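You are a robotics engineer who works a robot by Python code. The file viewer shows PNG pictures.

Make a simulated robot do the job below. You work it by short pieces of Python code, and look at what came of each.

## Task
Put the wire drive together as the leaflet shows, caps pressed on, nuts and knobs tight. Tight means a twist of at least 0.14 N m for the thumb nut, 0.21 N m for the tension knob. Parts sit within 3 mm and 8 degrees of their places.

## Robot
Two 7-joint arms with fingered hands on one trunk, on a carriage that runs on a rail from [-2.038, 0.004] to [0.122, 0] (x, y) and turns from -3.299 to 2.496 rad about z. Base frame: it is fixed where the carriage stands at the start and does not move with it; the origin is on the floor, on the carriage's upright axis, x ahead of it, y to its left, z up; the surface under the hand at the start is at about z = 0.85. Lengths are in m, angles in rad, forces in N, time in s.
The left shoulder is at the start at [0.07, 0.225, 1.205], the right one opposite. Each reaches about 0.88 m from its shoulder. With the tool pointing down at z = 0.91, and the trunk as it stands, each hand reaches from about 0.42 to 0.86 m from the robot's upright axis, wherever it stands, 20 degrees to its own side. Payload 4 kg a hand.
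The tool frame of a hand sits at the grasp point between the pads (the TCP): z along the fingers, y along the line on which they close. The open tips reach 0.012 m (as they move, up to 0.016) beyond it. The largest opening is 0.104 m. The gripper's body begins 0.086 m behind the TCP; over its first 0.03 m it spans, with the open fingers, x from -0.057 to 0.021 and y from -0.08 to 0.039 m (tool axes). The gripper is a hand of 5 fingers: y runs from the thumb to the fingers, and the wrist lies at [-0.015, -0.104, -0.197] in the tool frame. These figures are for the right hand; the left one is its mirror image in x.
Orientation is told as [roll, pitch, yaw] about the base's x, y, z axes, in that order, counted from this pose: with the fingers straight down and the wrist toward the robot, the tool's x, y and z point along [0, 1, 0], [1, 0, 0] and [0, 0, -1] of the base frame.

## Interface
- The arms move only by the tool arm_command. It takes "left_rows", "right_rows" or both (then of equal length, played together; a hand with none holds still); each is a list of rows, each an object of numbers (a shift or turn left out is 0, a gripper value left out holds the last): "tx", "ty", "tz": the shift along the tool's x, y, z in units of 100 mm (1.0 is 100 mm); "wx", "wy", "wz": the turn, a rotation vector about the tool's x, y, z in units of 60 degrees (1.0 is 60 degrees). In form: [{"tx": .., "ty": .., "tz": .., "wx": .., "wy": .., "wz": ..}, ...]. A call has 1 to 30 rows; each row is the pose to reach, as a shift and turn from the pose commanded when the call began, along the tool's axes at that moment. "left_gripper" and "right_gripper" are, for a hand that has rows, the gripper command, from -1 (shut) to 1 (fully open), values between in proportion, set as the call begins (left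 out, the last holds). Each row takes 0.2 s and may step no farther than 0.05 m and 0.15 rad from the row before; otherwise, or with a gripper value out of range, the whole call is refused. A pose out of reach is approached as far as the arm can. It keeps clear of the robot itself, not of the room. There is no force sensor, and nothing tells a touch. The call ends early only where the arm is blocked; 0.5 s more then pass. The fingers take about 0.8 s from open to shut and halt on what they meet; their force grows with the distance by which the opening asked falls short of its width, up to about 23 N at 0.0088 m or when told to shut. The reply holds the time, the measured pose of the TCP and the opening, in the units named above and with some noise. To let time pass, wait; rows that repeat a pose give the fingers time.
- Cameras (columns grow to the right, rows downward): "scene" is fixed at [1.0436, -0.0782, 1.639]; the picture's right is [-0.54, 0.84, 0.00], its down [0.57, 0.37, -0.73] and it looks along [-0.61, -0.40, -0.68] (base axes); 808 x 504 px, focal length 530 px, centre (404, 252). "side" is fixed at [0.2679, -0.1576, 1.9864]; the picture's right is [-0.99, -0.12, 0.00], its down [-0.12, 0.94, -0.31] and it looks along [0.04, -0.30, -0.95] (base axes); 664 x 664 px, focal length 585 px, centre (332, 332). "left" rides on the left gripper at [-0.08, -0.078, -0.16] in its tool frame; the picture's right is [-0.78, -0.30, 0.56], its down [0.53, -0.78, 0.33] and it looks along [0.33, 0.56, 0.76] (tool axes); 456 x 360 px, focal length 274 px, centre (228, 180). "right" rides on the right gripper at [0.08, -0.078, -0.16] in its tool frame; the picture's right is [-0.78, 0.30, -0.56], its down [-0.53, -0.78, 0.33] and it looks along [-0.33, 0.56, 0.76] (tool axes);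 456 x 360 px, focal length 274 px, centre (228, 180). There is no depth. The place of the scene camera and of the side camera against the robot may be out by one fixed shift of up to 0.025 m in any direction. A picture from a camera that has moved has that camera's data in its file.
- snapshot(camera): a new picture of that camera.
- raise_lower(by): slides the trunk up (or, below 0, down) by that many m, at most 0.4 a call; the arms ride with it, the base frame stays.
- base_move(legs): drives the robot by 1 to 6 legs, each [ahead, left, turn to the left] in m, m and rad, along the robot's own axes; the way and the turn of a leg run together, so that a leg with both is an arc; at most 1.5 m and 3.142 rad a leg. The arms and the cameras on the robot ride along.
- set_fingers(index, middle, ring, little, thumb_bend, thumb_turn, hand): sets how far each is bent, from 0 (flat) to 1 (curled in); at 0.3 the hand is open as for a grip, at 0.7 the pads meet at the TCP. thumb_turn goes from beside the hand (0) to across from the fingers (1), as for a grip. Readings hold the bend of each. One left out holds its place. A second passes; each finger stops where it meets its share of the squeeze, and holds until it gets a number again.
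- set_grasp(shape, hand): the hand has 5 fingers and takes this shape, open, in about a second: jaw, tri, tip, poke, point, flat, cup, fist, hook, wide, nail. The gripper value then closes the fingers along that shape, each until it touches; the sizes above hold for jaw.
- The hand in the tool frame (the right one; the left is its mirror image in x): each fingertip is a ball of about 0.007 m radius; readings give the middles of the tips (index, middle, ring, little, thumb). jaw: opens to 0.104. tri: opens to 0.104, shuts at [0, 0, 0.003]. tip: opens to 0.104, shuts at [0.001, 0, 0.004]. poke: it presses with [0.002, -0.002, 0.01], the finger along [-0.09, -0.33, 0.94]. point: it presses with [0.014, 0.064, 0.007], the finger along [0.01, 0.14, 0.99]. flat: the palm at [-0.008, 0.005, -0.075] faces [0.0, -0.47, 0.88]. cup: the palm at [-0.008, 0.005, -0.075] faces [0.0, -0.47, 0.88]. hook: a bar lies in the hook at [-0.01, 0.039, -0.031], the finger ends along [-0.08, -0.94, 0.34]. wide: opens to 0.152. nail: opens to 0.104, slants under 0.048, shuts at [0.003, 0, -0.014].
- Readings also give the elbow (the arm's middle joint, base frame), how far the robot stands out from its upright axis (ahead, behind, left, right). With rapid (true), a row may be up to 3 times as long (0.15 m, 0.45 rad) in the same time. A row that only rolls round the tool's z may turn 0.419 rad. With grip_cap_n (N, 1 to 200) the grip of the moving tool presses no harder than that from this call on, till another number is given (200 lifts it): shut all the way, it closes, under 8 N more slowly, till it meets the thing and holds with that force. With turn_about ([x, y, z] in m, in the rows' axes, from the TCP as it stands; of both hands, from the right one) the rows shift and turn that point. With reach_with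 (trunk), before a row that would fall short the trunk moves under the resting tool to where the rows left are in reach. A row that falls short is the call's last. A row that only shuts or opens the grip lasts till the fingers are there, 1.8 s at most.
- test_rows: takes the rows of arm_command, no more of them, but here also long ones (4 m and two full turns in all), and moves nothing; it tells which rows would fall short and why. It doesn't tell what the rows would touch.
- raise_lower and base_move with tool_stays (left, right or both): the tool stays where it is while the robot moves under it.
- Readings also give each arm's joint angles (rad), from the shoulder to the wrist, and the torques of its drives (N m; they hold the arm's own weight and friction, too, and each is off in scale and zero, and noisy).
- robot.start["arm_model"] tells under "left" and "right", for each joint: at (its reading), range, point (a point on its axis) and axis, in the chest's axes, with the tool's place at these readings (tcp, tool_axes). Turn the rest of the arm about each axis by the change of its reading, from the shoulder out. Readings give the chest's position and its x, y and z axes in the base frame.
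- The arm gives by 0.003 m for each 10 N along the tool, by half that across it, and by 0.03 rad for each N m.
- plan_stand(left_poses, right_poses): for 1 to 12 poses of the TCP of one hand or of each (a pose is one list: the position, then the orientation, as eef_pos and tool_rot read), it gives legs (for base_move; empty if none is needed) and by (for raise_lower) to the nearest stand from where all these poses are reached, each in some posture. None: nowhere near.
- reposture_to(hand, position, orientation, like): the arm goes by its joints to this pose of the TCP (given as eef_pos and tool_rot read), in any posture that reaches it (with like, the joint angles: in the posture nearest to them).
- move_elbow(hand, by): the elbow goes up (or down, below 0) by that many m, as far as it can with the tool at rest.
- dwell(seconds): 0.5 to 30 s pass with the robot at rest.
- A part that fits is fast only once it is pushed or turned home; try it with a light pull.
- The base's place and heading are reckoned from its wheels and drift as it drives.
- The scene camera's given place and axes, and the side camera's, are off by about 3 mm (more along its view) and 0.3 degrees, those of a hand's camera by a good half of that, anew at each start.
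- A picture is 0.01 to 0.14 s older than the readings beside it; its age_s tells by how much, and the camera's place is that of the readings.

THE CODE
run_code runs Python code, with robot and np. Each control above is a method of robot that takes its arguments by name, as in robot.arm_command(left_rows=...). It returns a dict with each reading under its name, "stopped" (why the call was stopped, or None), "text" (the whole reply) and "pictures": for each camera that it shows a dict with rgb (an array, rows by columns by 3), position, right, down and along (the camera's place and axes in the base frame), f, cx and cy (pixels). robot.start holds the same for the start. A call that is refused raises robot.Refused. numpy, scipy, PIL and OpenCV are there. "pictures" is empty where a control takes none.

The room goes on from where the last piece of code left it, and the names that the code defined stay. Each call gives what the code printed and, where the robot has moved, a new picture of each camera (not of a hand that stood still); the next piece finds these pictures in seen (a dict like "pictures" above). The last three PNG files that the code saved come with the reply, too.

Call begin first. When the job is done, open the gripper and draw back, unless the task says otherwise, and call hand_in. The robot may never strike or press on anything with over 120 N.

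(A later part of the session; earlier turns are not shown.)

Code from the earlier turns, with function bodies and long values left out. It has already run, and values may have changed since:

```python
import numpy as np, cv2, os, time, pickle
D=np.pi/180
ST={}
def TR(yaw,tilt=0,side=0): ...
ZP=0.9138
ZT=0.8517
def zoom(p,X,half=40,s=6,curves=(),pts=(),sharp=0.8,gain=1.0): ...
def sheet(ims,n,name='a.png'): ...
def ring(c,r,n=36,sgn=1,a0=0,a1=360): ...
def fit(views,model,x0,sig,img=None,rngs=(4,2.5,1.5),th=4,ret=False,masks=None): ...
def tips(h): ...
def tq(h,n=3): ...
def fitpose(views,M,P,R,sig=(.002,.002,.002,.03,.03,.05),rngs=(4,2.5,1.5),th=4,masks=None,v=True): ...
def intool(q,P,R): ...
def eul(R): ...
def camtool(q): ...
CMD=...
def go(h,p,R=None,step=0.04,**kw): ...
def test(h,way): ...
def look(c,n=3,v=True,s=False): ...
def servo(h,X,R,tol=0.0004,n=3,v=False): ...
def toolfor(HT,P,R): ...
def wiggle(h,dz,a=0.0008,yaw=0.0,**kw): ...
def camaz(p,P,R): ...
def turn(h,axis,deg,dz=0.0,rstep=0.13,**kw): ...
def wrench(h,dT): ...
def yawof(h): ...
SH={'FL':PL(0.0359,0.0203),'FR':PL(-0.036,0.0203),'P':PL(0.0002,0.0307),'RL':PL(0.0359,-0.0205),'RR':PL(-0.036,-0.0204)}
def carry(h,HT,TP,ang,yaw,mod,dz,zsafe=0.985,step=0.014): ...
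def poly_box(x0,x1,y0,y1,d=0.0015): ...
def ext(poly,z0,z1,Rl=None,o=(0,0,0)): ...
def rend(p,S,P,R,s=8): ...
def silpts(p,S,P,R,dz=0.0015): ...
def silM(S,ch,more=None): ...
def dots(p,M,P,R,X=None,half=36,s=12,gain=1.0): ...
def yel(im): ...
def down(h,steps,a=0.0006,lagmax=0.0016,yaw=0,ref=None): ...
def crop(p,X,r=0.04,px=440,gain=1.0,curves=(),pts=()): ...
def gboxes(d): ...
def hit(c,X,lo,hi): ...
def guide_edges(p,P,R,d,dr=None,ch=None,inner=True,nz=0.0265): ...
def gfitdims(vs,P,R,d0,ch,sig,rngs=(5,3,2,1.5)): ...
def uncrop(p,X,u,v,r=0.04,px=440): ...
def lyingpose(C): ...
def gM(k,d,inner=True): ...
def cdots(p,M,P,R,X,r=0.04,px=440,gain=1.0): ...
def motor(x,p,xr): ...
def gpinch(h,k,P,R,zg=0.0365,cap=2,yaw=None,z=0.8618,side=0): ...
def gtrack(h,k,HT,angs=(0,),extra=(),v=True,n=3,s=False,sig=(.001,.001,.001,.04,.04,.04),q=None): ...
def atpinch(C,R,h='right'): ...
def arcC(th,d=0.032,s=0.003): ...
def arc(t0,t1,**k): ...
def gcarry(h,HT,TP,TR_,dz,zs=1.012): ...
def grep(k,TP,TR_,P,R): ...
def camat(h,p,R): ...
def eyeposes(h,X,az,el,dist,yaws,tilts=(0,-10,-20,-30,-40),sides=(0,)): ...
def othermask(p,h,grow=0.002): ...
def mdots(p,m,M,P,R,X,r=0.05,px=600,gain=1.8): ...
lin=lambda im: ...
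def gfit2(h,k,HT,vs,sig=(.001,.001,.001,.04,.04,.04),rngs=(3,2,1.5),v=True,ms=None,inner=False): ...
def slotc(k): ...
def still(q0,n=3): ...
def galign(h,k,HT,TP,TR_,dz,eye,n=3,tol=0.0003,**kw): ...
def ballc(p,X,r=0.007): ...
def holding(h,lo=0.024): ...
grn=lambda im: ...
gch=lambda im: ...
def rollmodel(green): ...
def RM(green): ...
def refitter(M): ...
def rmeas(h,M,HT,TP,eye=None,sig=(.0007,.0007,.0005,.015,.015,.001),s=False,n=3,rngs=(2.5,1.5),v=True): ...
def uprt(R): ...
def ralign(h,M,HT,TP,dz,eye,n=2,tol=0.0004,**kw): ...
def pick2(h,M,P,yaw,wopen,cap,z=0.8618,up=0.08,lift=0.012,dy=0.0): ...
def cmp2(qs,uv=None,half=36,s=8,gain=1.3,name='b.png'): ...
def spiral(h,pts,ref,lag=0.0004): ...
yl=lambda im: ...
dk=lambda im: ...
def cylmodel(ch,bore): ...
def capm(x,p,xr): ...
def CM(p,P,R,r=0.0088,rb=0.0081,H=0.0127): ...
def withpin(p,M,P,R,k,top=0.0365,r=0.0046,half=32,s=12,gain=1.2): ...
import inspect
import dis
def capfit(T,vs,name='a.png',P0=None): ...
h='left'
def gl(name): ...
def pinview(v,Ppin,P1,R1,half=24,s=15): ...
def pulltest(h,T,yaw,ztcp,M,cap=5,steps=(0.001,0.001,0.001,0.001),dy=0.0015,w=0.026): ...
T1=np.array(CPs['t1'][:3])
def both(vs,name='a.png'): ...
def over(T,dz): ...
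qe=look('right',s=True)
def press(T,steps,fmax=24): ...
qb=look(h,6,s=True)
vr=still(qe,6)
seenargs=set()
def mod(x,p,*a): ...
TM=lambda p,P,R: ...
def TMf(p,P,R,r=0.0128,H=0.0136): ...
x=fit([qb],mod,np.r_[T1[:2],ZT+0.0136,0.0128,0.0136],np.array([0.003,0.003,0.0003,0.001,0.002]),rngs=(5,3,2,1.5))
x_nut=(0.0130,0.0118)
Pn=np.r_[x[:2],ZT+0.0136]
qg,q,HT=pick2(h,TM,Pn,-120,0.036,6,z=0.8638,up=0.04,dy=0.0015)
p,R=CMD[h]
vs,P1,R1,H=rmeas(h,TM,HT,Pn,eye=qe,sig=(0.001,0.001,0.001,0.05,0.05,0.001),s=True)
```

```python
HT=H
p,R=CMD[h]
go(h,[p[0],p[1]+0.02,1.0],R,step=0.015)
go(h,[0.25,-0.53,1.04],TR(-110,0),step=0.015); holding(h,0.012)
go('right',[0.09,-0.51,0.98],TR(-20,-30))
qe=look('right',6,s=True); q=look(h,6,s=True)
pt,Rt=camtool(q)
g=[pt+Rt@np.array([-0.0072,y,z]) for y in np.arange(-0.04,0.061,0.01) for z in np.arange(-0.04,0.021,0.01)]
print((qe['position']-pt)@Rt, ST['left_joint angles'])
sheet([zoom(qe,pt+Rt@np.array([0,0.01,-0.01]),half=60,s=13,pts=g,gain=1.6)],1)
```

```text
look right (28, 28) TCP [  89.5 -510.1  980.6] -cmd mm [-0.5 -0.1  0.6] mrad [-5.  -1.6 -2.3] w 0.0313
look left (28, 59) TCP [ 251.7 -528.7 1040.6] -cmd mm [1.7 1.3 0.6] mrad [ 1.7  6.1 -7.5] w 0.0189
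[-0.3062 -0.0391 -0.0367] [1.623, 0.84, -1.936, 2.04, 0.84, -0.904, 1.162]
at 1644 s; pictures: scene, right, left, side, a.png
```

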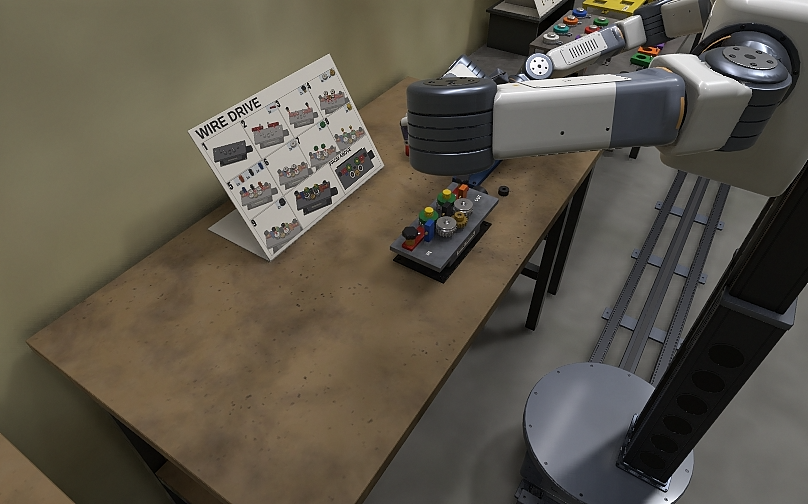

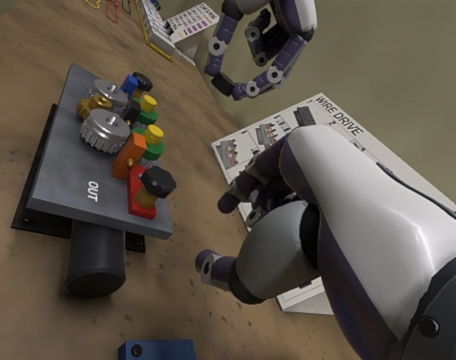

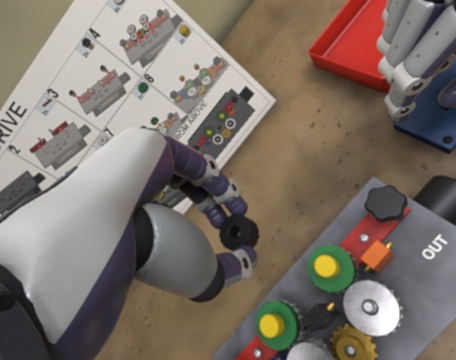

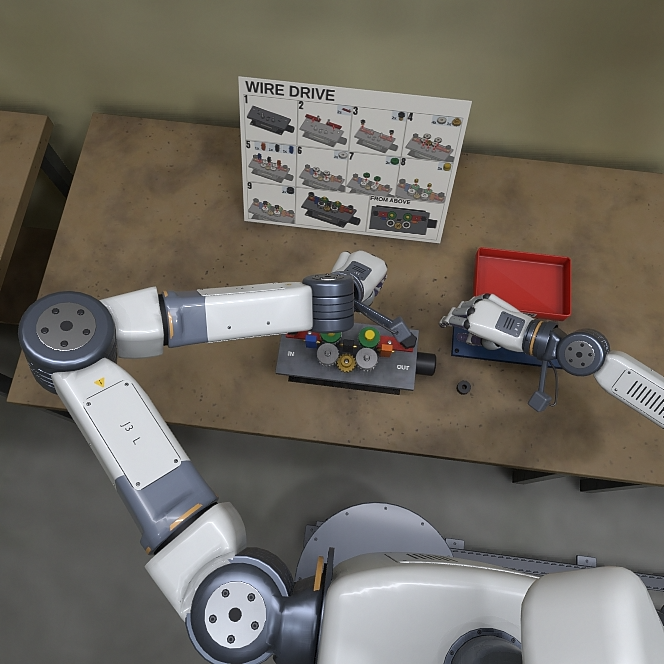

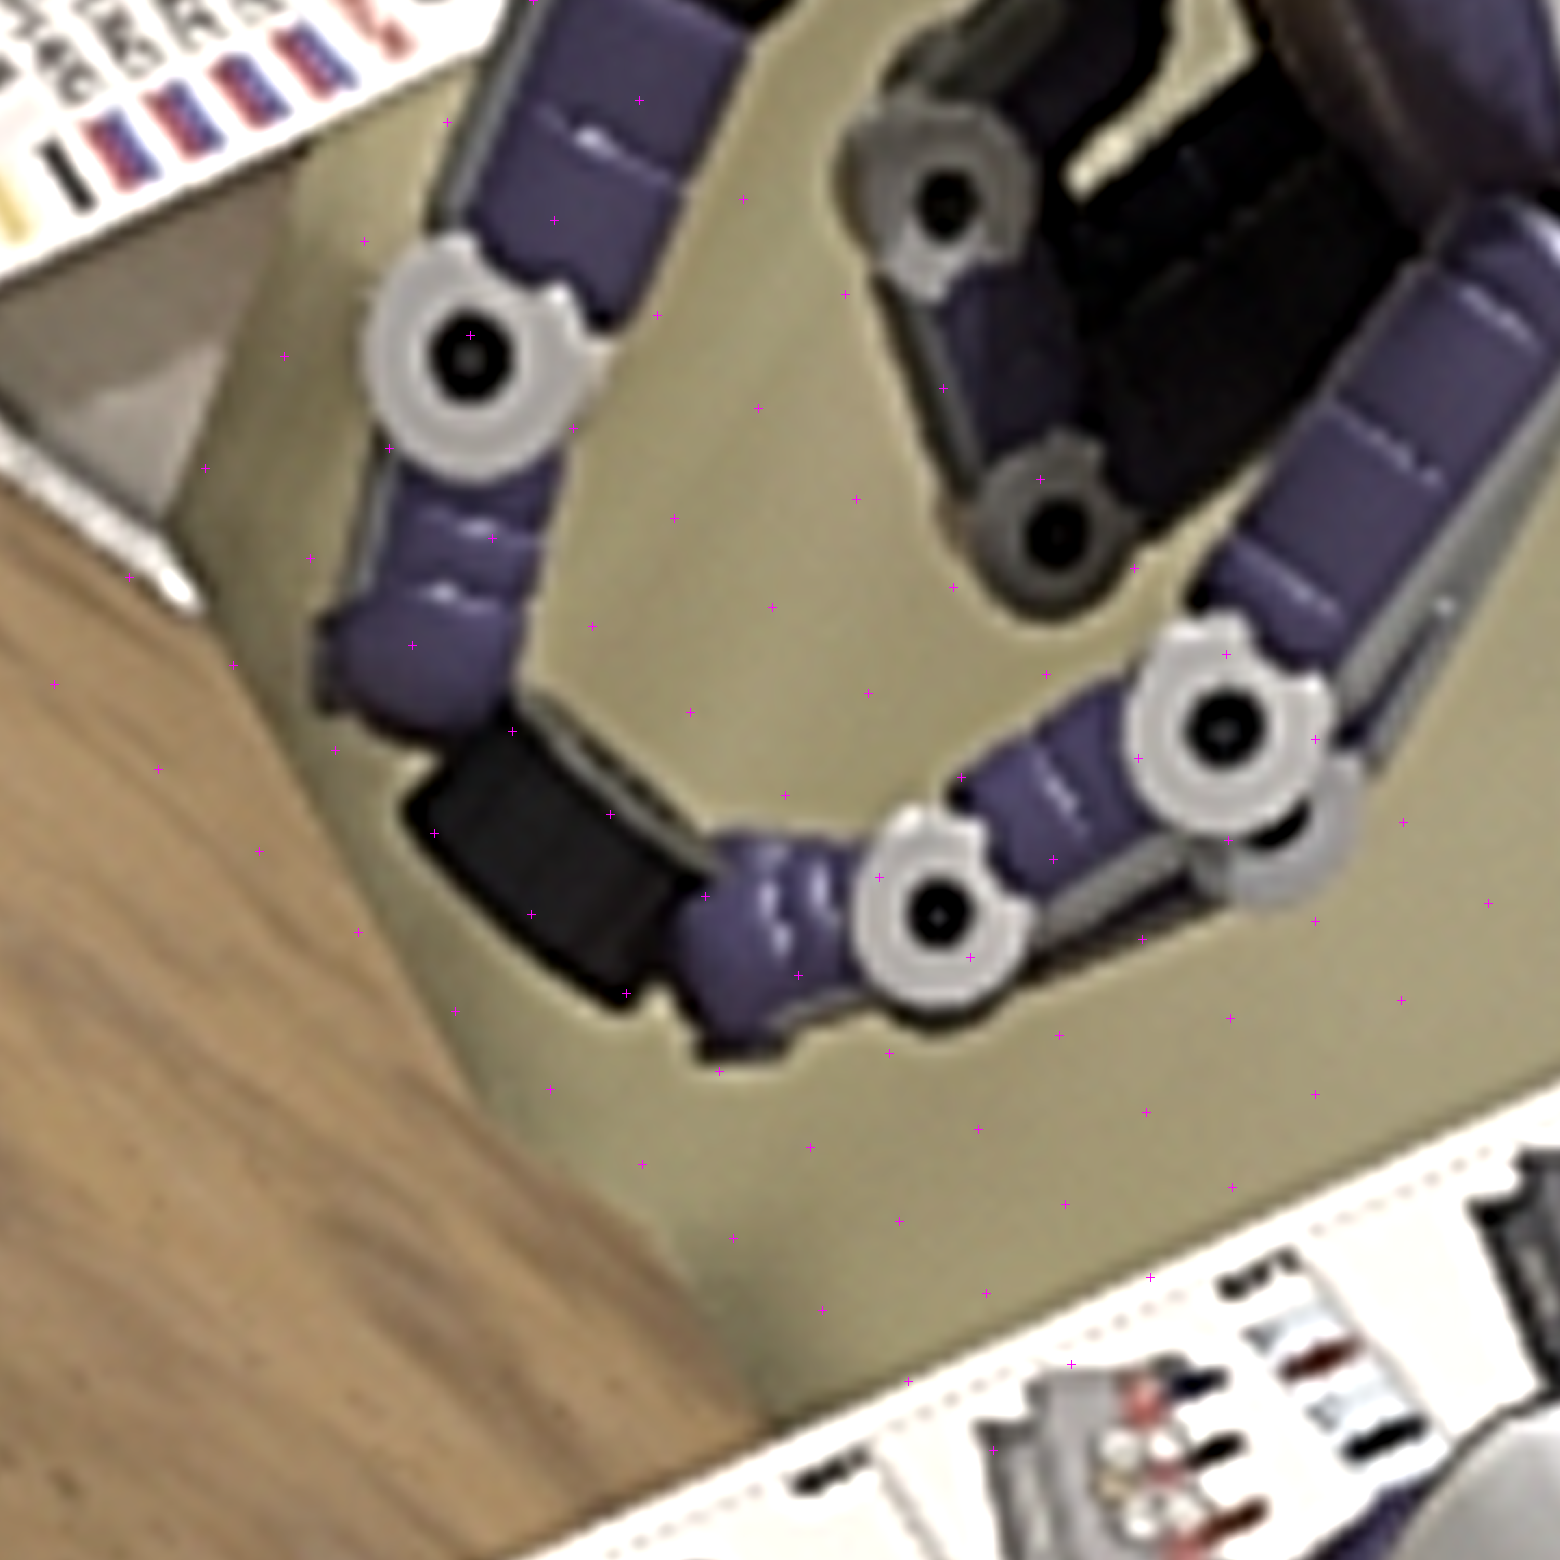

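```python
NT={k:np.r_[SH[k][:2],ZP+0.0296+0.0130] for k in ('FL','FR')}
vs,P1,R1,H=rmeas(h,TM,HT,NT['FL'],eye=qe,sig=(0.001,0.001,0.001,0.05,0.05,0.001))
print('tilt in tool',np.round(H[1][:,2]/D,1))
sheet([dots(v,TM,P1,R1,half=26,s=15,gain=1.8) for v in vs],2)
X=NT['FL']
for y0 in (-45,-60,-75):
    print(y0,test(h,[(X+[0,0,0.05],TR(y0,0)),(X,TR(y0,0)),(X,TR(-110,0)),(X,TR(-165,0))])[:200] if isinstance(test(h,[(X+[0,0,0.05],TR(y0,0))]),str) else None)
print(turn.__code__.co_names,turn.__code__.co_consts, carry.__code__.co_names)
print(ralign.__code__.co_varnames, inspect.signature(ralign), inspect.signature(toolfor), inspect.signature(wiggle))
```

```text
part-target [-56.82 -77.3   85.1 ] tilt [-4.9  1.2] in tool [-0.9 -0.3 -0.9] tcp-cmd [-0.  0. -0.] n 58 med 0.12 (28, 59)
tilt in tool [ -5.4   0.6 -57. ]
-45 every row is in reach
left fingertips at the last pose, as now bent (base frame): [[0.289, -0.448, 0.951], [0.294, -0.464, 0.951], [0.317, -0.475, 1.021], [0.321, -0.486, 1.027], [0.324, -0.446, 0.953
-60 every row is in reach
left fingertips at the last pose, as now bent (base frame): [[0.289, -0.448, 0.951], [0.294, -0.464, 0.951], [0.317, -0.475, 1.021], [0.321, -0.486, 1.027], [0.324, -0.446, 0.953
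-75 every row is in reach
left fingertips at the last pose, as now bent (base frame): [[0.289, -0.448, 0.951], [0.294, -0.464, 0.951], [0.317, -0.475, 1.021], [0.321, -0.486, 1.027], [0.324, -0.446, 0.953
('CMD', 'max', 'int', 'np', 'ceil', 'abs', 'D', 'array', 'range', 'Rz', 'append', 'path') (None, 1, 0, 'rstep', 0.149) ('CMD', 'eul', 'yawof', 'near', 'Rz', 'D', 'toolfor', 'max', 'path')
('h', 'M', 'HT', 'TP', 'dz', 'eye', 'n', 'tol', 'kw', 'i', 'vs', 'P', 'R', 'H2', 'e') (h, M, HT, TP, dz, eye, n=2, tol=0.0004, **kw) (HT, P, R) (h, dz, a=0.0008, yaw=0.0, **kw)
at 1644 s; pictures: scene, side, a.png
```

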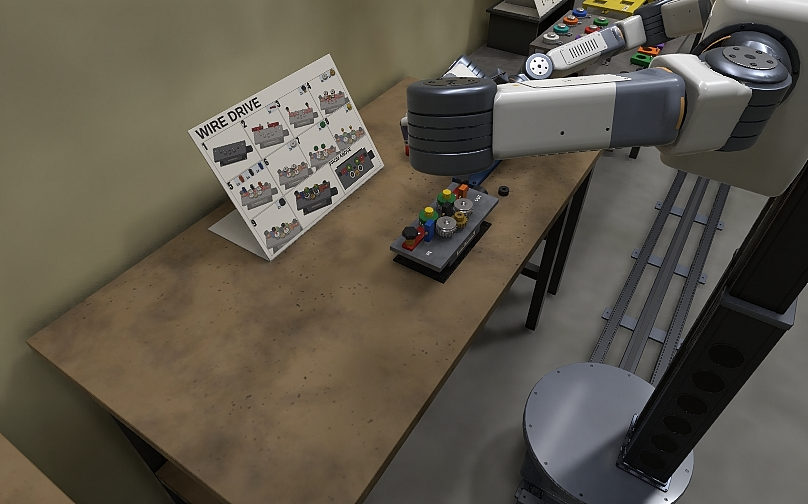

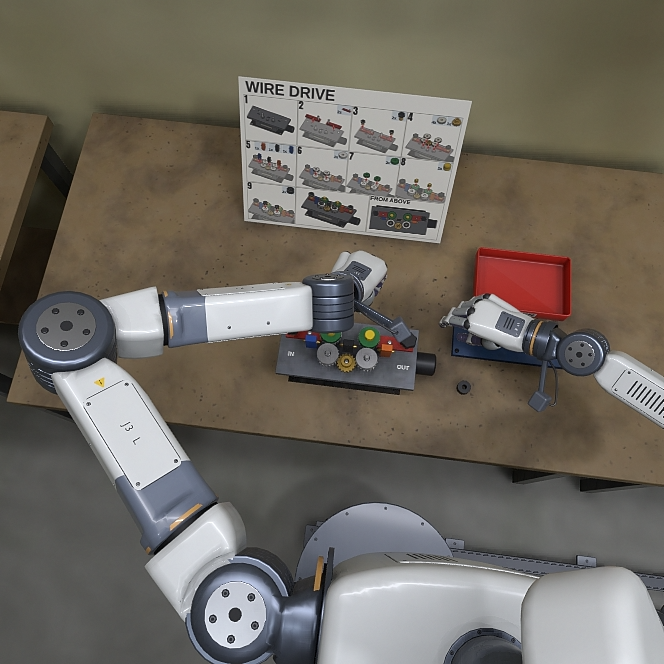

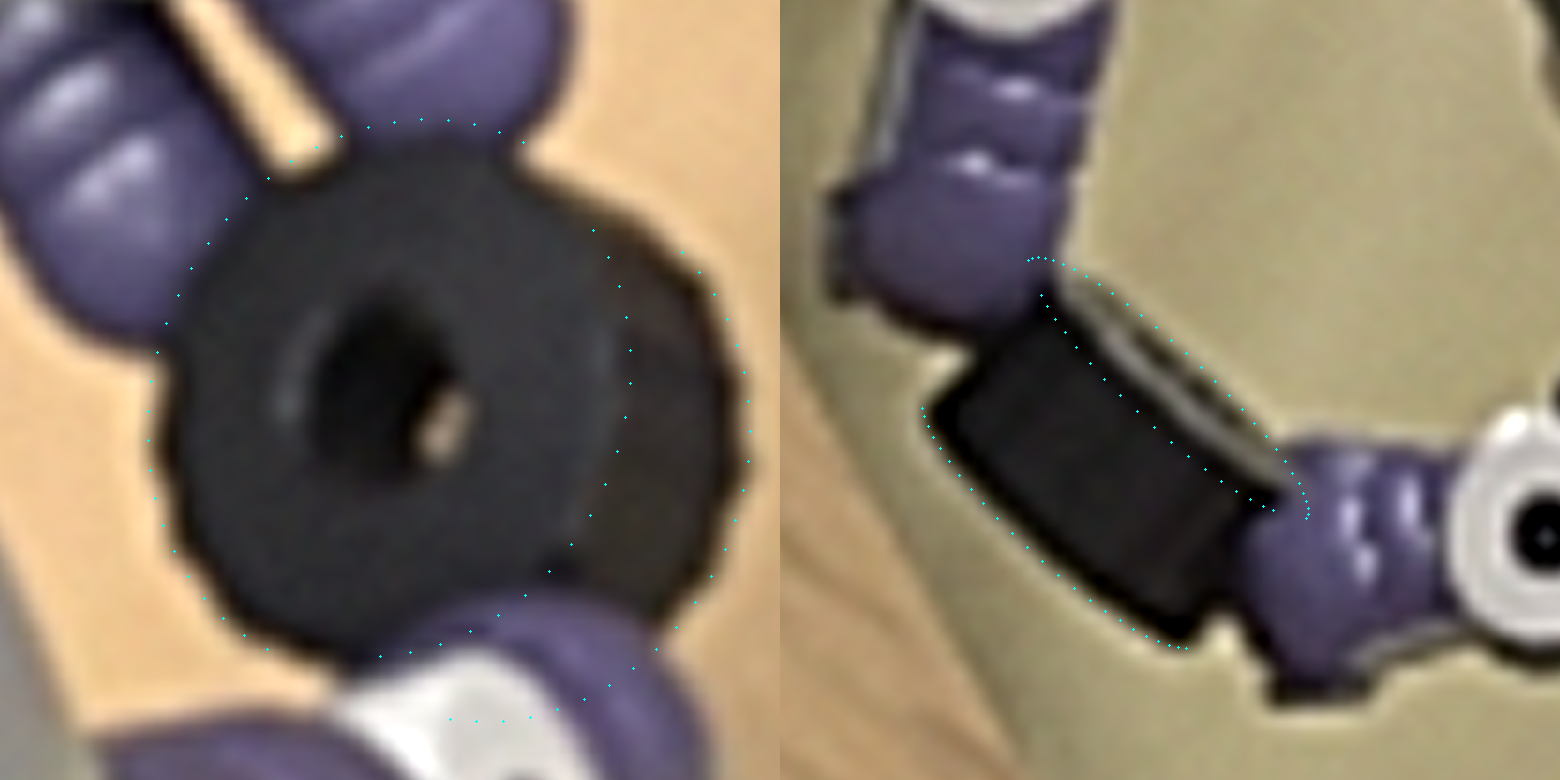

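```python
from scipy.spatial.transform import Rotation as Rot
def TMg(p,P,R,r,H,near=True):
    az,inc=camaz(p,P,R); o=(0,0,0)
    out=[(ring(o,r,30,1,az+85,az+275),1,dk),(ring((0,0,-H),r,24,1,az-75,az+75),1,dk)]
    if near and p.get('cam')==h: out.append((ring(o,r-0.0008,18,1,az-65,az+65),1,gch))
    return out
for r_,H_ in ((0.013,0.0118),(0.0128,0.0128),(0.0126,0.0136)):
    M_=lambda p,P,R: TMg(p,P,R,r_,H_)
    Pg,Rg=fitpose([qg],M_,Pn.copy(),np.eye(3),sig=(0.002,0.002,0.0002,0.1,0.1,0.001),rngs=(4,2,1.5),v=False); a=(fit.info['n'],round(fit.info['med'],2))
    Pa,Ra=fitpose(vs[:1],M_,P1.copy(),np.eye(3),sig=(0.002,0.002,0.0002,0.1,0.1,0.001),rngs=(4,2,1.5),v=False); b=(fit.info['n'],round(fit.info['med'],2))
    Pb,Rb=fitpose(vs,M_,P1.copy(),np.eye(3),sig=(0.002,0.002,0.002,0.1,0.1,0.001),rngs=(4,2,1.5),v=False); c=(fit.info['n'],round(fit.info['med'],2))
    for nm,(qq,PP,RR),inf in (('table',(qg,Pg,Rg),a),('hand1',(vs[0],Pa,Ra),b),('hand2',(vs[0],Pb,Rb),c)):
        t=intool(qq,PP,RR); print(r_,H_,nm,np.round(t[0]*1000,1),np.round(t[1][:2,2]/D,1),inf)
pt,Rt=camtool(qg); pt2,Rt2=camtool(vs[0])
sheet([zoom(qg,pt,half=26,s=15,gain=2.2),zoom(vs[0],pt2,half=26,s=15,gain=2.2)],2)
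```

```text
0.013 0.0118 table [-0.5 -1.  -1.3] [-0.8 -0.4] (21, 0.15)
0.013 0.0118 hand1 [-0.4 -0.6 -0.9] [-2.   0.1] (16, 0.14)
0.013 0.0118 hand2 [-0.9 -0.3 -0.9] [-5.4  0.2] (58, 0.11)
0.0128 0.0128 table [-0.6 -0.9 -1.3] [-2.3 -2.1] (22, 0.12)
0.0128 0.0128 hand1 [-0.4 -0.6 -0.9] [-2.9 -2.9] (16, 0.09)
0.0128 0.0128 hand2 [-0.7 -0.3 -1.4] [-3.   0.1] (59, 0.1)
0.0126 0.0136 table [-0.7 -0.8 -1.3] [-3.3 -3.5] (22, 0.1)
0.0126 0.0136 hand1 [-0.5 -0.7 -0.9] [-3.7 -4.6] (18, 0.08)
0.0126 0.0136 hand2 [-0.4 -0.3 -1.8] [-0.9  0.3] (59, 0.08)
at 1644 s; pictures: a.png
```

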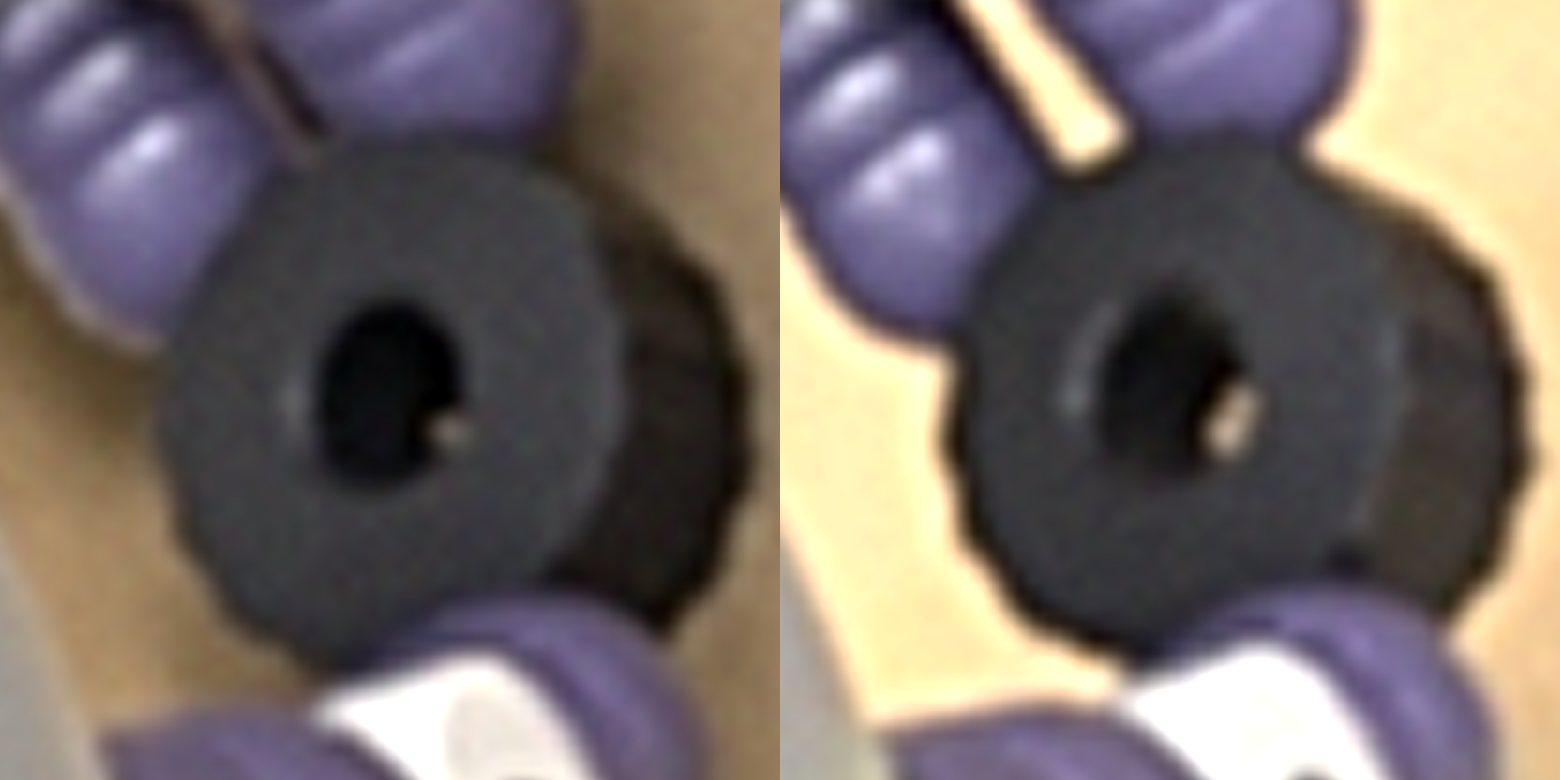

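```python
def mkTM(r=0.0127,H=0.0134,rn=None):
    def M(p,P,R):
        az,inc=camaz(p,P,R); o=(0,0,0)
        out=[(ring(o,r,30,1,az+85,az+275),1,dk),(ring((0,0,-H),r,24,1,az-75,az+75),1,dk)]
        if rn and p.get('cam')==h: out.append((ring(o,rn,14,1,az-55,az+55),1,gch))
        return out
    return M
for rn in (None,0.0116,0.012,0.0124):
    M_=mkTM(rn=rn)
    Pg,Rg=fitpose([qg],M_,Pn.copy(),np.eye(3),sig=(0.002,0.002,0.0002,0.1,0.1,0.001),rngs=(4,2,1.5),v=False); t=intool(qg,Pg,Rg); print(rn,np.round(t[0]*1000,1),np.round(t[1][:2,2]/D,1),fit.info['n'],round(fit.info['med'],2))
    Pg,Rg=fitpose([qb],M_,Pn.copy(),np.eye(3),sig=(0.002,0.002,0.0002,0.1,0.1,0.001),rngs=(4,2,1.5),v=False); print('   far',np.round(Pg*1000,1),np.round(Rg[:2,2]/D,1),fit.info['n'],round(fit.info['med'],2))
TM=mkTM()
Pb,Rb=fitpose(vs,TM,P1.copy(),np.eye(3),sig=(0.002,0.002,0.002,0.01,0.01,0.001),rngs=(4,2,1.5),v=False)
HT=intool(vs[0],Pb,Rb); print(np.round(HT[0]*1000,1),np.round(HT[1][:2,2]/D,1))
HT=(HT[0],np.diag([1,-1,-1.]))
NT={k:np.r_[SH[k][:2],ZP+0.0296+0.0134] for k in ('FL','FR')}
go('right',[0.11,-0.49,1.02],TR(-12,-26))
go(h,[0.30,-0.48,1.01],TR(-90,0),step=0.015)
Rg=TR(-60,0); X=NT['FL']+[0,0,0.022]
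go(h,X-Rg@HT[0]+[0,0,0.015],Rg,step=0.015); holding(h,0.012)
servo(h,X-Rg@HT[0],Rg)
qe=look('right',6,s=True)
vs,P1,R1,H=rmeas(h,TM,HT,NT['FL'],eye=qe,sig=(0.0007,0.0007,0.0007,0.015,0.015,0.001),s=True)
def nutview(v,k,P1,R1,half=30,s=14,gain=1.3):
    a=np.linspace(0,2*np.pi,30); S=np.r_[SH[k][:2],ZP]
    c1=S+np.c_[0.004*np.cos(a),0.004*np.sin(a),0*a+0.0297]
    c3=S+np.c_[0.004*np.cos(a),0.004*np.sin(a),0*a+0.039]
    c2=P1+(R1@np.c_[0.0127*np.cos(a),0.0127*np.sin(a),0*a-0.0134].T).T
    return zoom(v,S+[0,0,0.042],half=half,s=s,pts=np.r_[c1,c2,c3],gain=gain)
sheet([nutview(v,'FL',P1,R1) for v in vs],2); print(ST['left_joint angles'])
```

```text
None [ 0.2 -0.5 -1.3] [2.5 0.6] 13 0.09
   far [ 255.7 -636.8  865.3] [-0.2 -3.5] 52 0.09
0.0116 [-0.8 -0.8 -1.3] [-4.4 -3.6] 22 0.1
   far [ 255.3 -635.5  865.6] [-2.6  4.9] 63 0.15
0.012 [-0.5 -0.7 -1.3] [-2.8 -2.8] 21 0.09
   far [ 255.4 -635.8  865.6] [-1.8  3.3] 63 0.13
0.0124 [-0.3 -0.7 -1.3] [-1.2 -2.1] 21 0.08
   far [ 255.5 -636.1  865.5] [-1.1  1.6] 62 0.11
[-0.4 -0.3 -1.7] [-1.2  0.2]
servo left left over mm [-0.07  0.58 -0.16] (31, 39)
look right (37, 32) TCP [ 110.3 -489.1 1019.3] -cmd mm [ 0.3  0.9 -0.7] mrad [ 5.7 -0.4  0.7] w 0.0313
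part-target [ 0.66 -0.49 21.75] tilt [-0.6 -0.6] in tool [ 0.2 -0.1 -1.3] tcp-cmd [0. 0. 0.] n 31 med 0.10 (30, 39)
[1.372, 0.794, -1.909, 2.217, 0.592, -1.607, 2.115]
at 1650 s; pictures: scene, right, left, side, a.png
```

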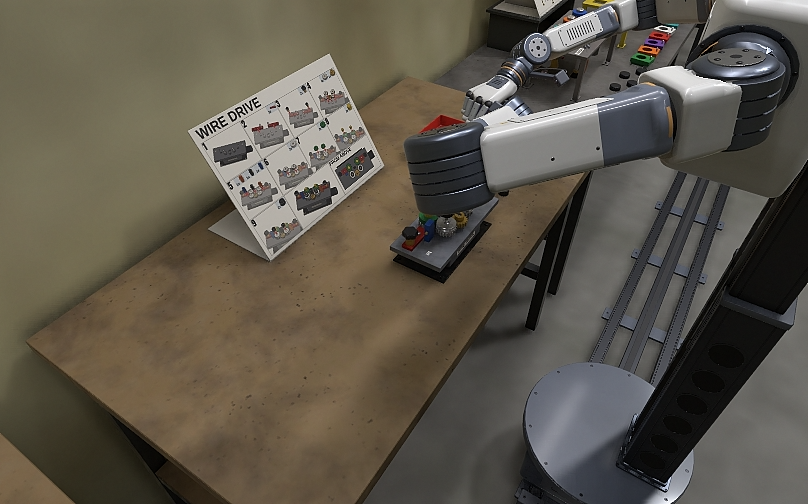

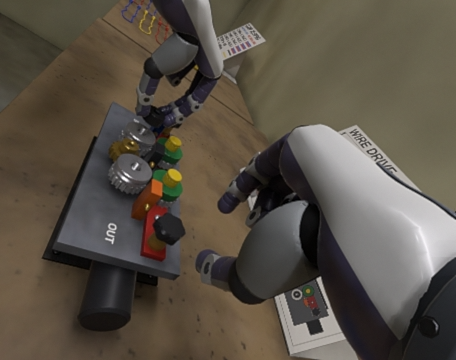

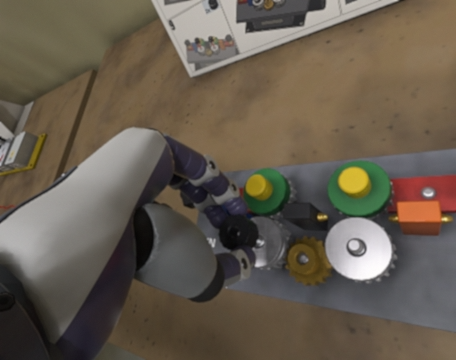

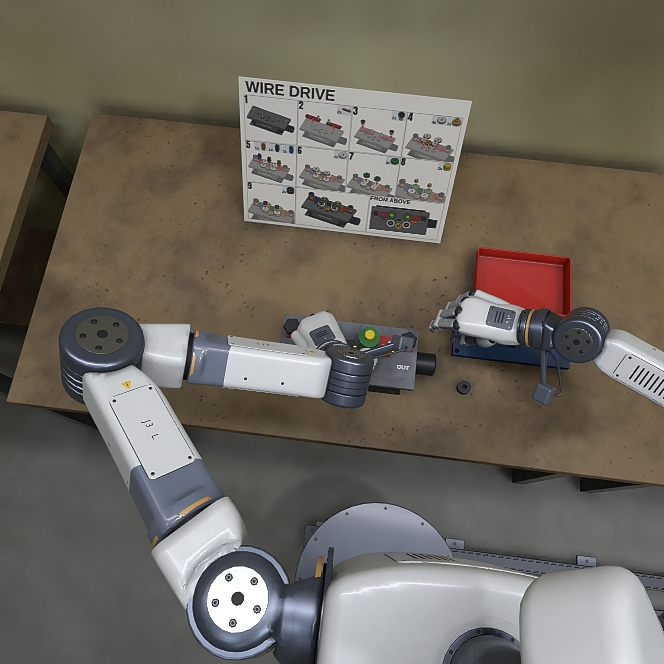

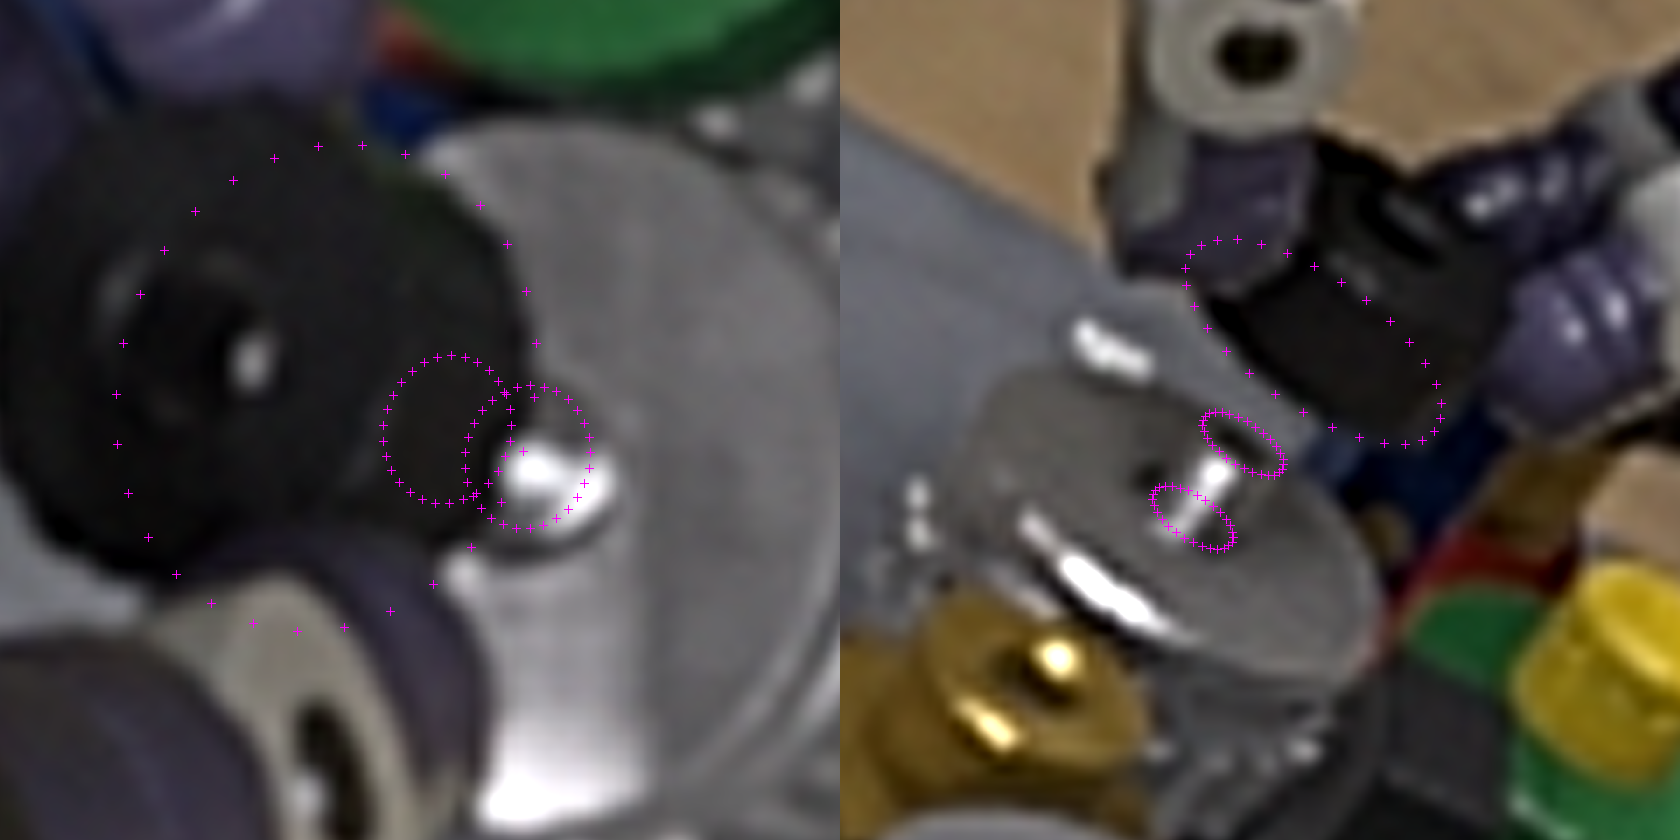

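```python
print([ (j['range']) for j in robot.start['arm_model']['left']['joints']] if 'joints' in robot.start['arm_model']['left'] else robot.start['arm_model']['left'].keys())
HT=(np.array([-0.0003,-0.0003,-0.0016]),HT[1])
X=NT['FL']+[0,0,0.0115]
servo(h,X-Rg@HT[0],Rg,tol=0.0003,n=4)
q=look(h,s=True)
T0=tq(h,4)
down(h,[-0.0015,-0.001,-0.001,-0.001,-0.001,-0.001,-0.001,-0.001],lagmax=0.0016,ref=(HT,NT['FL']))
vs,P1,R1,H=rmeas(h,TM,HT,NT['FL'],eye=qe,sig=(0.0007,0.0007,0.0007,0.03,0.03,0.001))
print(wrench(h,tq(h,4)-T0))
sheet([nutview(v,'FL',P1,R1) for v in vs],2)
```

```text
dict_keys(['at', 'range', 'point', 'axis', 'slides', 'tcp', 'tool_axes'])
servo left left over mm [ 1.06 -0.44 -0.85] (26, 38)
look left (27, 38) TCP [ 307.1 -450.5  967.5] -cmd mm [-0. -0. -0.] mrad [ 0.1 -0.1 -0. ] w 0.0192
tcp-cmd [0.1 0.  0.3] part-target [-1.   0.5 11.1] (25, 38) 0.0192
tcp-cmd [0.9 0.5 0.1] part-target [-0.2  1.  10. ] (25, 38) 0.0192
tcp-cmd [1.  0.7 0.1] part-target [-0.1  1.1  8.9] (23, 38) 0.0192
tcp-cmd [1.  0.5 0.5] part-target [-0.1  0.9  8.3] (22, 38) 0.0192
tcp-cmd [ 0.7 -0.6 -0.5] part-target [-0.4 -0.1  6.3] (25, 38) 0.0192
tcp-cmd [ 0.6 -0.2  0.4] part-target [-0.5  0.2  6.2] (25, 38) 0.0192
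tcp-cmd [ 0.7 -0.2  0.9] part-target [-0.3  0.2  5.7] (27, 38) 0.0192
tcp-cmd [ 0.7 -0.3  1.8] part-target [-0.4  0.1  5.6] (27, 38) 0.0193
part-target [-0.04  0.3   5.96] tilt [-1.5  1.3] in tool [ 0.1 -0.3 -2. ] tcp-cmd [ 0.7 -0.3  1.8] n 36 med 0.12 (24, 38)
(array([-0.8366, -0.4766, -5.2177]), array([0.0016, 0.0004, 0.0041]))
at 1661 s; pictures: scene, left, side, a.png
```

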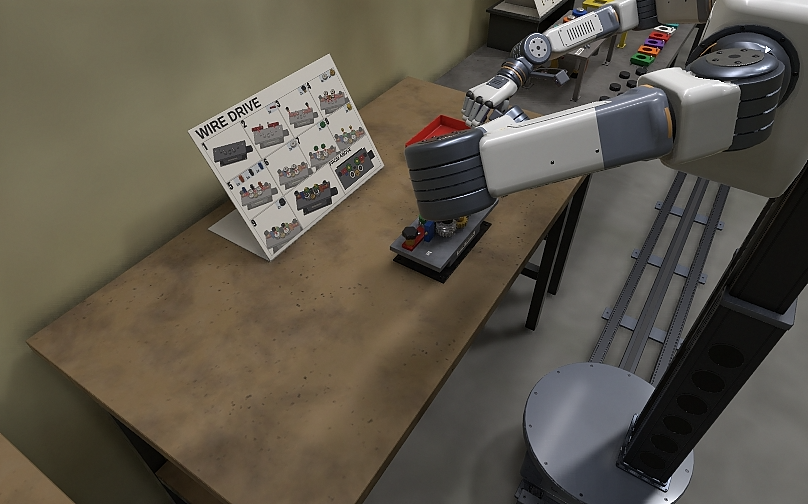

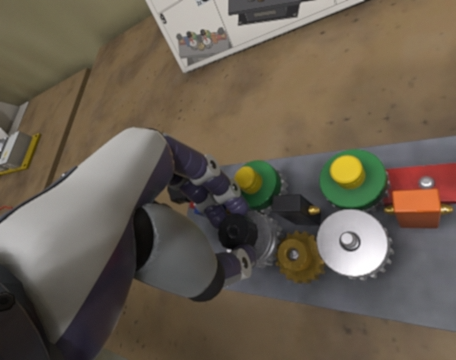

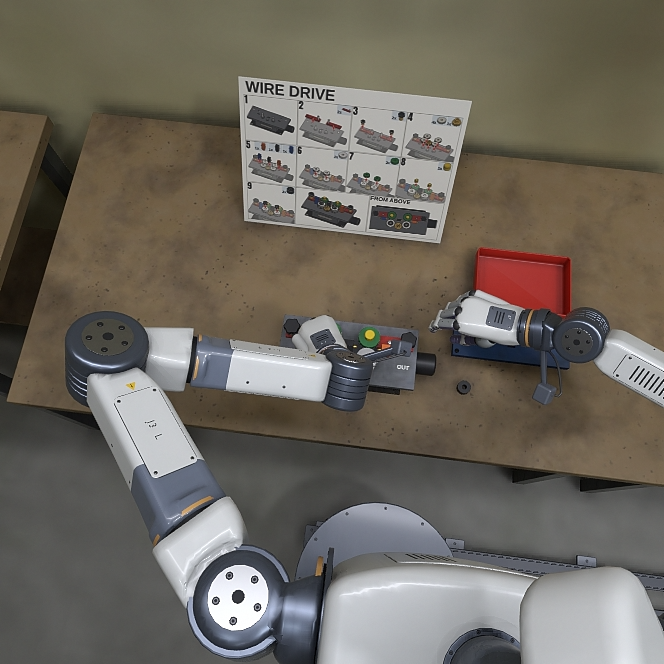

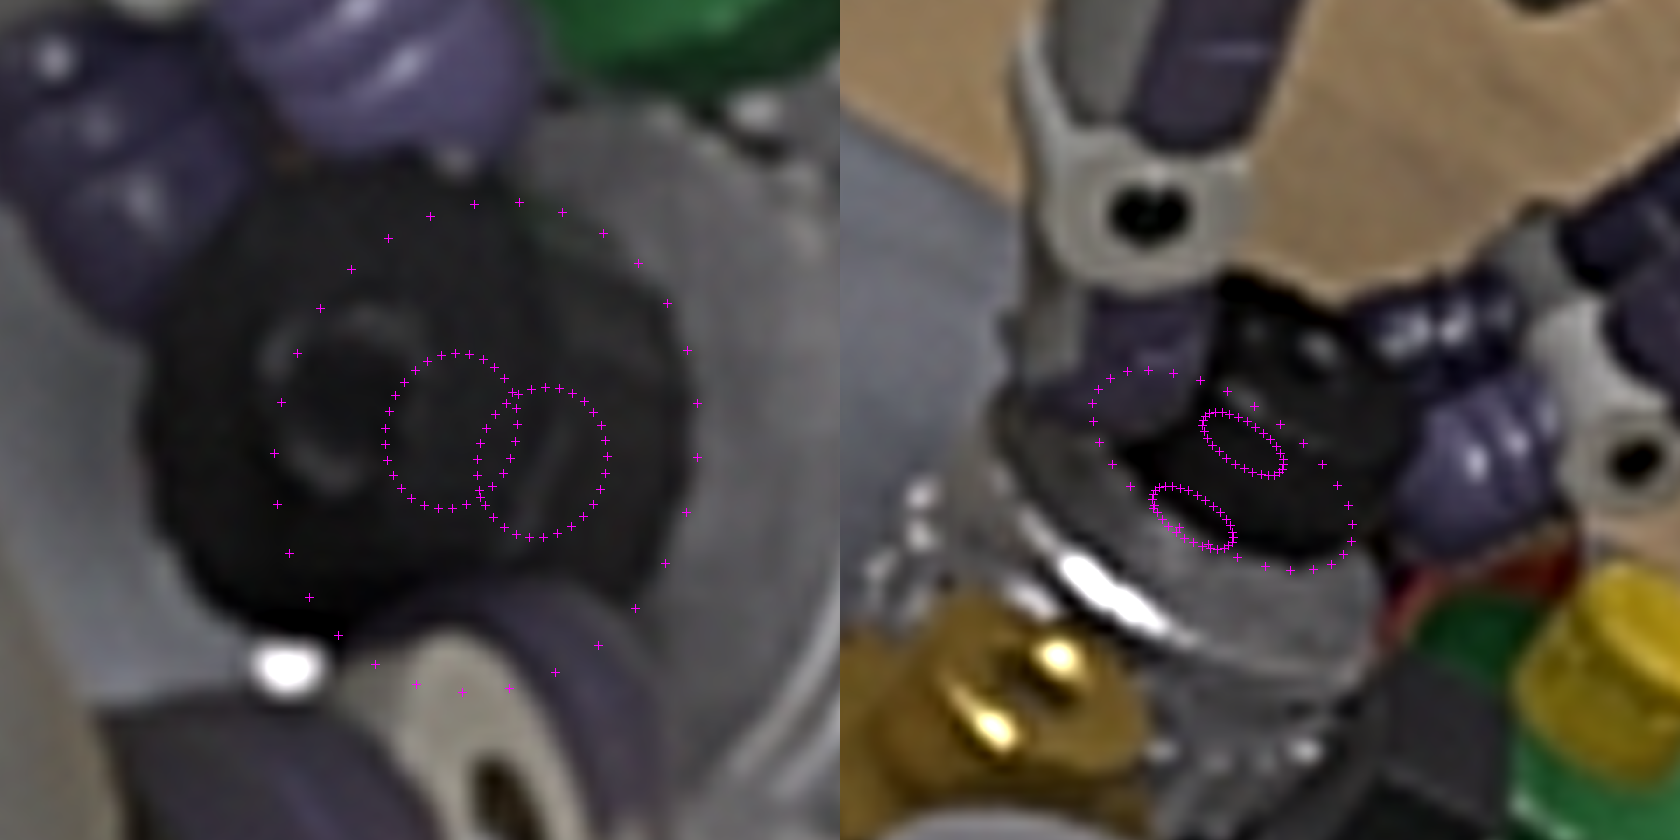

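```python
def ytool(h): return (eul(CMD[h][1])[2]/D if False else yawof(CMD[h][1]))
print(yawof(CMD[h][1]))
AX=NT['FL'].copy()
def state(h,HT,TP,T0=None):
    q=look(h,3,False); pt,Rt=camtool(q)
    Pn_=pt+Rt@HT[0]
    s='yaw %.1f lag %s part %s J7 %.2f w %.4f'%(np.arctan2(Rt[1,1],Rt[0,1])/D,np.round((pt-CMD[h][0])*1000,1),np.round((Pn_-TP)*1000,1),ST[h+'_joint torques'][6],ST[h+'_gripper_width'])
    s+=' ylag %.1f'%(((np.arctan2(Rt[1,1],Rt[0,1])-np.arctan2(CMD[h][1][1,1],CMD[h][1][0,1]))/D+180)%360-180)
    print(s,q['nf']); return q
turn(h,AX,-10,dz=-0.00003)
q=state(h,HT,NT['FL'])
```

```text
Traceback (most recent call last):
  File "code229", line 2, in <module>
    print(yawof(CMD[h][1]))
          ~~~~~^^^^^^^^^^^
  File "code80", line 2, in yawof
    def yawof(h): return (R2rpy(CMD[h][1])[2]/D+260)%360-260
                                ~~~^^^
TypeError: unhashable type: 'numpy.ndarray'
at 1661 s; pictures: none, as the robot has not moved
```

```python
print(yawof(h))
AX=NT['FL'].copy()
def state(h,HT,TP,T0=None):
    q=look(h,3,False); pt,Rt=camtool(q)
    Pn_=pt+Rt@HT[0]
    s='yaw %.1f lag %s part %s J7 %.2f w %.4f'%(np.arctan2(Rt[1,1],Rt[0,1])/D,np.round((pt-CMD[h][0])*1000,1),np.round((Pn_-TP)*1000,1),ST[h+'_joint torques'][6],ST[h+'_gripper_width'])
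    s+=' ylag %.1f'%(((np.arctan2(Rt[1,1],Rt[0,1])-np.arctan2(CMD[h][1][1,1],CMD[h][1][0,1]))/D+180)%360-180)
    print(s,q['nf']); return q
dis.dis(turn)
```

```text
-60.101046484945215
  2           RESUME                   0

  3           LOAD_GLOBAL              0 (CMD)
              LOAD_FAST                0 (h)
              BINARY_SUBSCR
              UNPACK_SEQUENCE          2
              STORE_FAST_STORE_FAST  103 (p, R)
              LOAD_GLOBAL              3 (max + NULL)
              LOAD_CONST               1 (1)
              LOAD_GLOBAL              5 (int + NULL)
              LOAD_GLOBAL              6 (np)
              LOAD_ATTR                9 (ceil + NULL|self)
              LOAD_GLOBAL             11 (abs + NULL)
              LOAD_FAST                2 (deg)
              CALL                     1
              LOAD_GLOBAL             12 (D)
              BINARY_OP                5 (*)
              LOAD_FAST                4 (rstep)
              BINARY_OP               11 (/)
              CALL                     1
              CALL                     1
              CALL                     2
              STORE_FAST               8 (n)
              LOAD_GLOBAL              6 (np)
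              LOAD_ATTR               15 (array + NULL|self)
              LOAD_FAST                1 (axis)
              LOAD_CONST               2 (0)
              BINARY_SUBSCR
              LOAD_FAST                1 (axis)
              LOAD_CONST               1 (1)
              BINARY_SUBSCR
              LOAD_CONST               2 (0)
              BUILD_LIST               3
              CALL                     1
              STORE_FAST               9 (c)
              BUILD_LIST               0
              STORE_FAST              10 (w)

  4           LOAD_GLOBAL             17 (range + NULL)
              LOAD_CONST               1 (1)
              LOAD_FAST                8 (n)
              LOAD_CONST               1 (1)
              BINARY_OP                0 (+)
              CALL                     2
              GET_ITER
      L1:     FOR_ITER                65 (to L2)
              STORE_FAST              11 (i)

  5           LOAD_GLOBAL             19 (Rz + NULL)
              LOAD_FAST                2 (deg)
              LOAD_GLOBAL             12 (D)
              BINARY_OP                5 (*)
              LOAD_FAST               11 (i)
              BINARY_OP                5 (*)
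              LOAD_FAST                8 (n)
              BINARY_OP               11 (/)
              CALL                     1
              STORE_FAST_LOAD_FAST   202 (Q, w)
              LOAD_ATTR               21 (append + NULL|self)
              LOAD_FAST_LOAD_FAST    156 (c, Q)
              LOAD_FAST_LOAD_FAST    105 (p, c)
              BINARY_OP               10 (-)
              BINARY_OP                4 (@)
              BINARY_OP                0 (+)
              LOAD_CONST               2 (0)
              LOAD_CONST               2 (0)
              LOAD_FAST_LOAD_FAST     59 (dz, i)
              BINARY_OP                5 (*)
              LOAD_FAST                8 (n)
              BINARY_OP               11 (/)
              BUILD_LIST               3
              BINARY_OP                0 (+)
              LOAD_FAST_LOAD_FAST    199 (Q, R)
              BINARY_OP                4 (@)
              BUILD_TUPLE              2
              CALL                     1
              POP_TOP
              JUMP_BACKWARD           67 (to L1)

  4   L2:     END_FOR
              POP_TOP

  6           LOAD_GLOBAL             23 (path + NULL)
              LOAD_FAST_LOAD_FAST     10 (h, w)
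              BUILD_TUPLE              2
              LOAD_CONST               3 ('rstep')
              LOAD_CONST               4 (0.149)
              BUILD_MAP                1
              LOAD_FAST                5 (kw)
              DICT_MERGE               1
              CALL_FUNCTION_EX         1
              RETURN_VALUE
at 1661 s; pictures: none, as the robot has not moved
```

```python
p,R=CMD[h]; AXc=p+R@HT[0]+[0.0005,-0.0002,0]
for d in (10,20,20,20,20,20,20):
    turn(h,AXc,-d,dz=-0.00125*d/360)
    q=state(h,HT,NT['FL'])
    if ST['stopped']: print(ST['stopped']); break
print(ST['left_joint angles'])
vr=still(qe)
sheet([zoom(v,NT['FL'],half=36,s=12,gain=1.5) for v in (q,vr)],2)
```

```text
yaw -70.0 lag [ 0.8 -0.2  1.4] part [-0.2  0.3  5.2] J7 -0.04 w 0.0188 ylag 0.1 (19, 28)
yaw -89.8 lag [0.5 0.2 1.5] part [-0.4  0.8  5.2] J7 -0.02 w 0.0198 ylag 0.3 (21, 33)
yaw -110.2 lag [0.8 0.2 1.2] part [0.  0.9 4.9] J7 -0.01 w 0.0208 ylag -0.1 (16, 38)
yaw -130.3 lag [0.7 0.4 1. ] part [0.1 1.2 4.6] J7 -0.07 w 0.0211 ylag -0.2 (13, 35)
yaw -149.8 lag [0.7 0.3 0.7] part [0.4 1.  4.3] J7 -0.04 w 0.0211 ylag 0.3 (24, 21)
yaw -169.9 lag [0.9 0.  0.8] part [0.7 0.6 4.2] J7 0.16 w 0.0198 ylag 0.2 (21, 13)
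yaw 170.2 lag [0.8 0.1 0.8] part [0.7 0.6 4.1] J7 0.23 w 0.0196 ylag 0.3 (21, 21)
[1.422, 0.951, -1.958, 1.74, 2.1, -0.777, -1.333]
at 1667 s; pictures: scene, left, side, a.png
```

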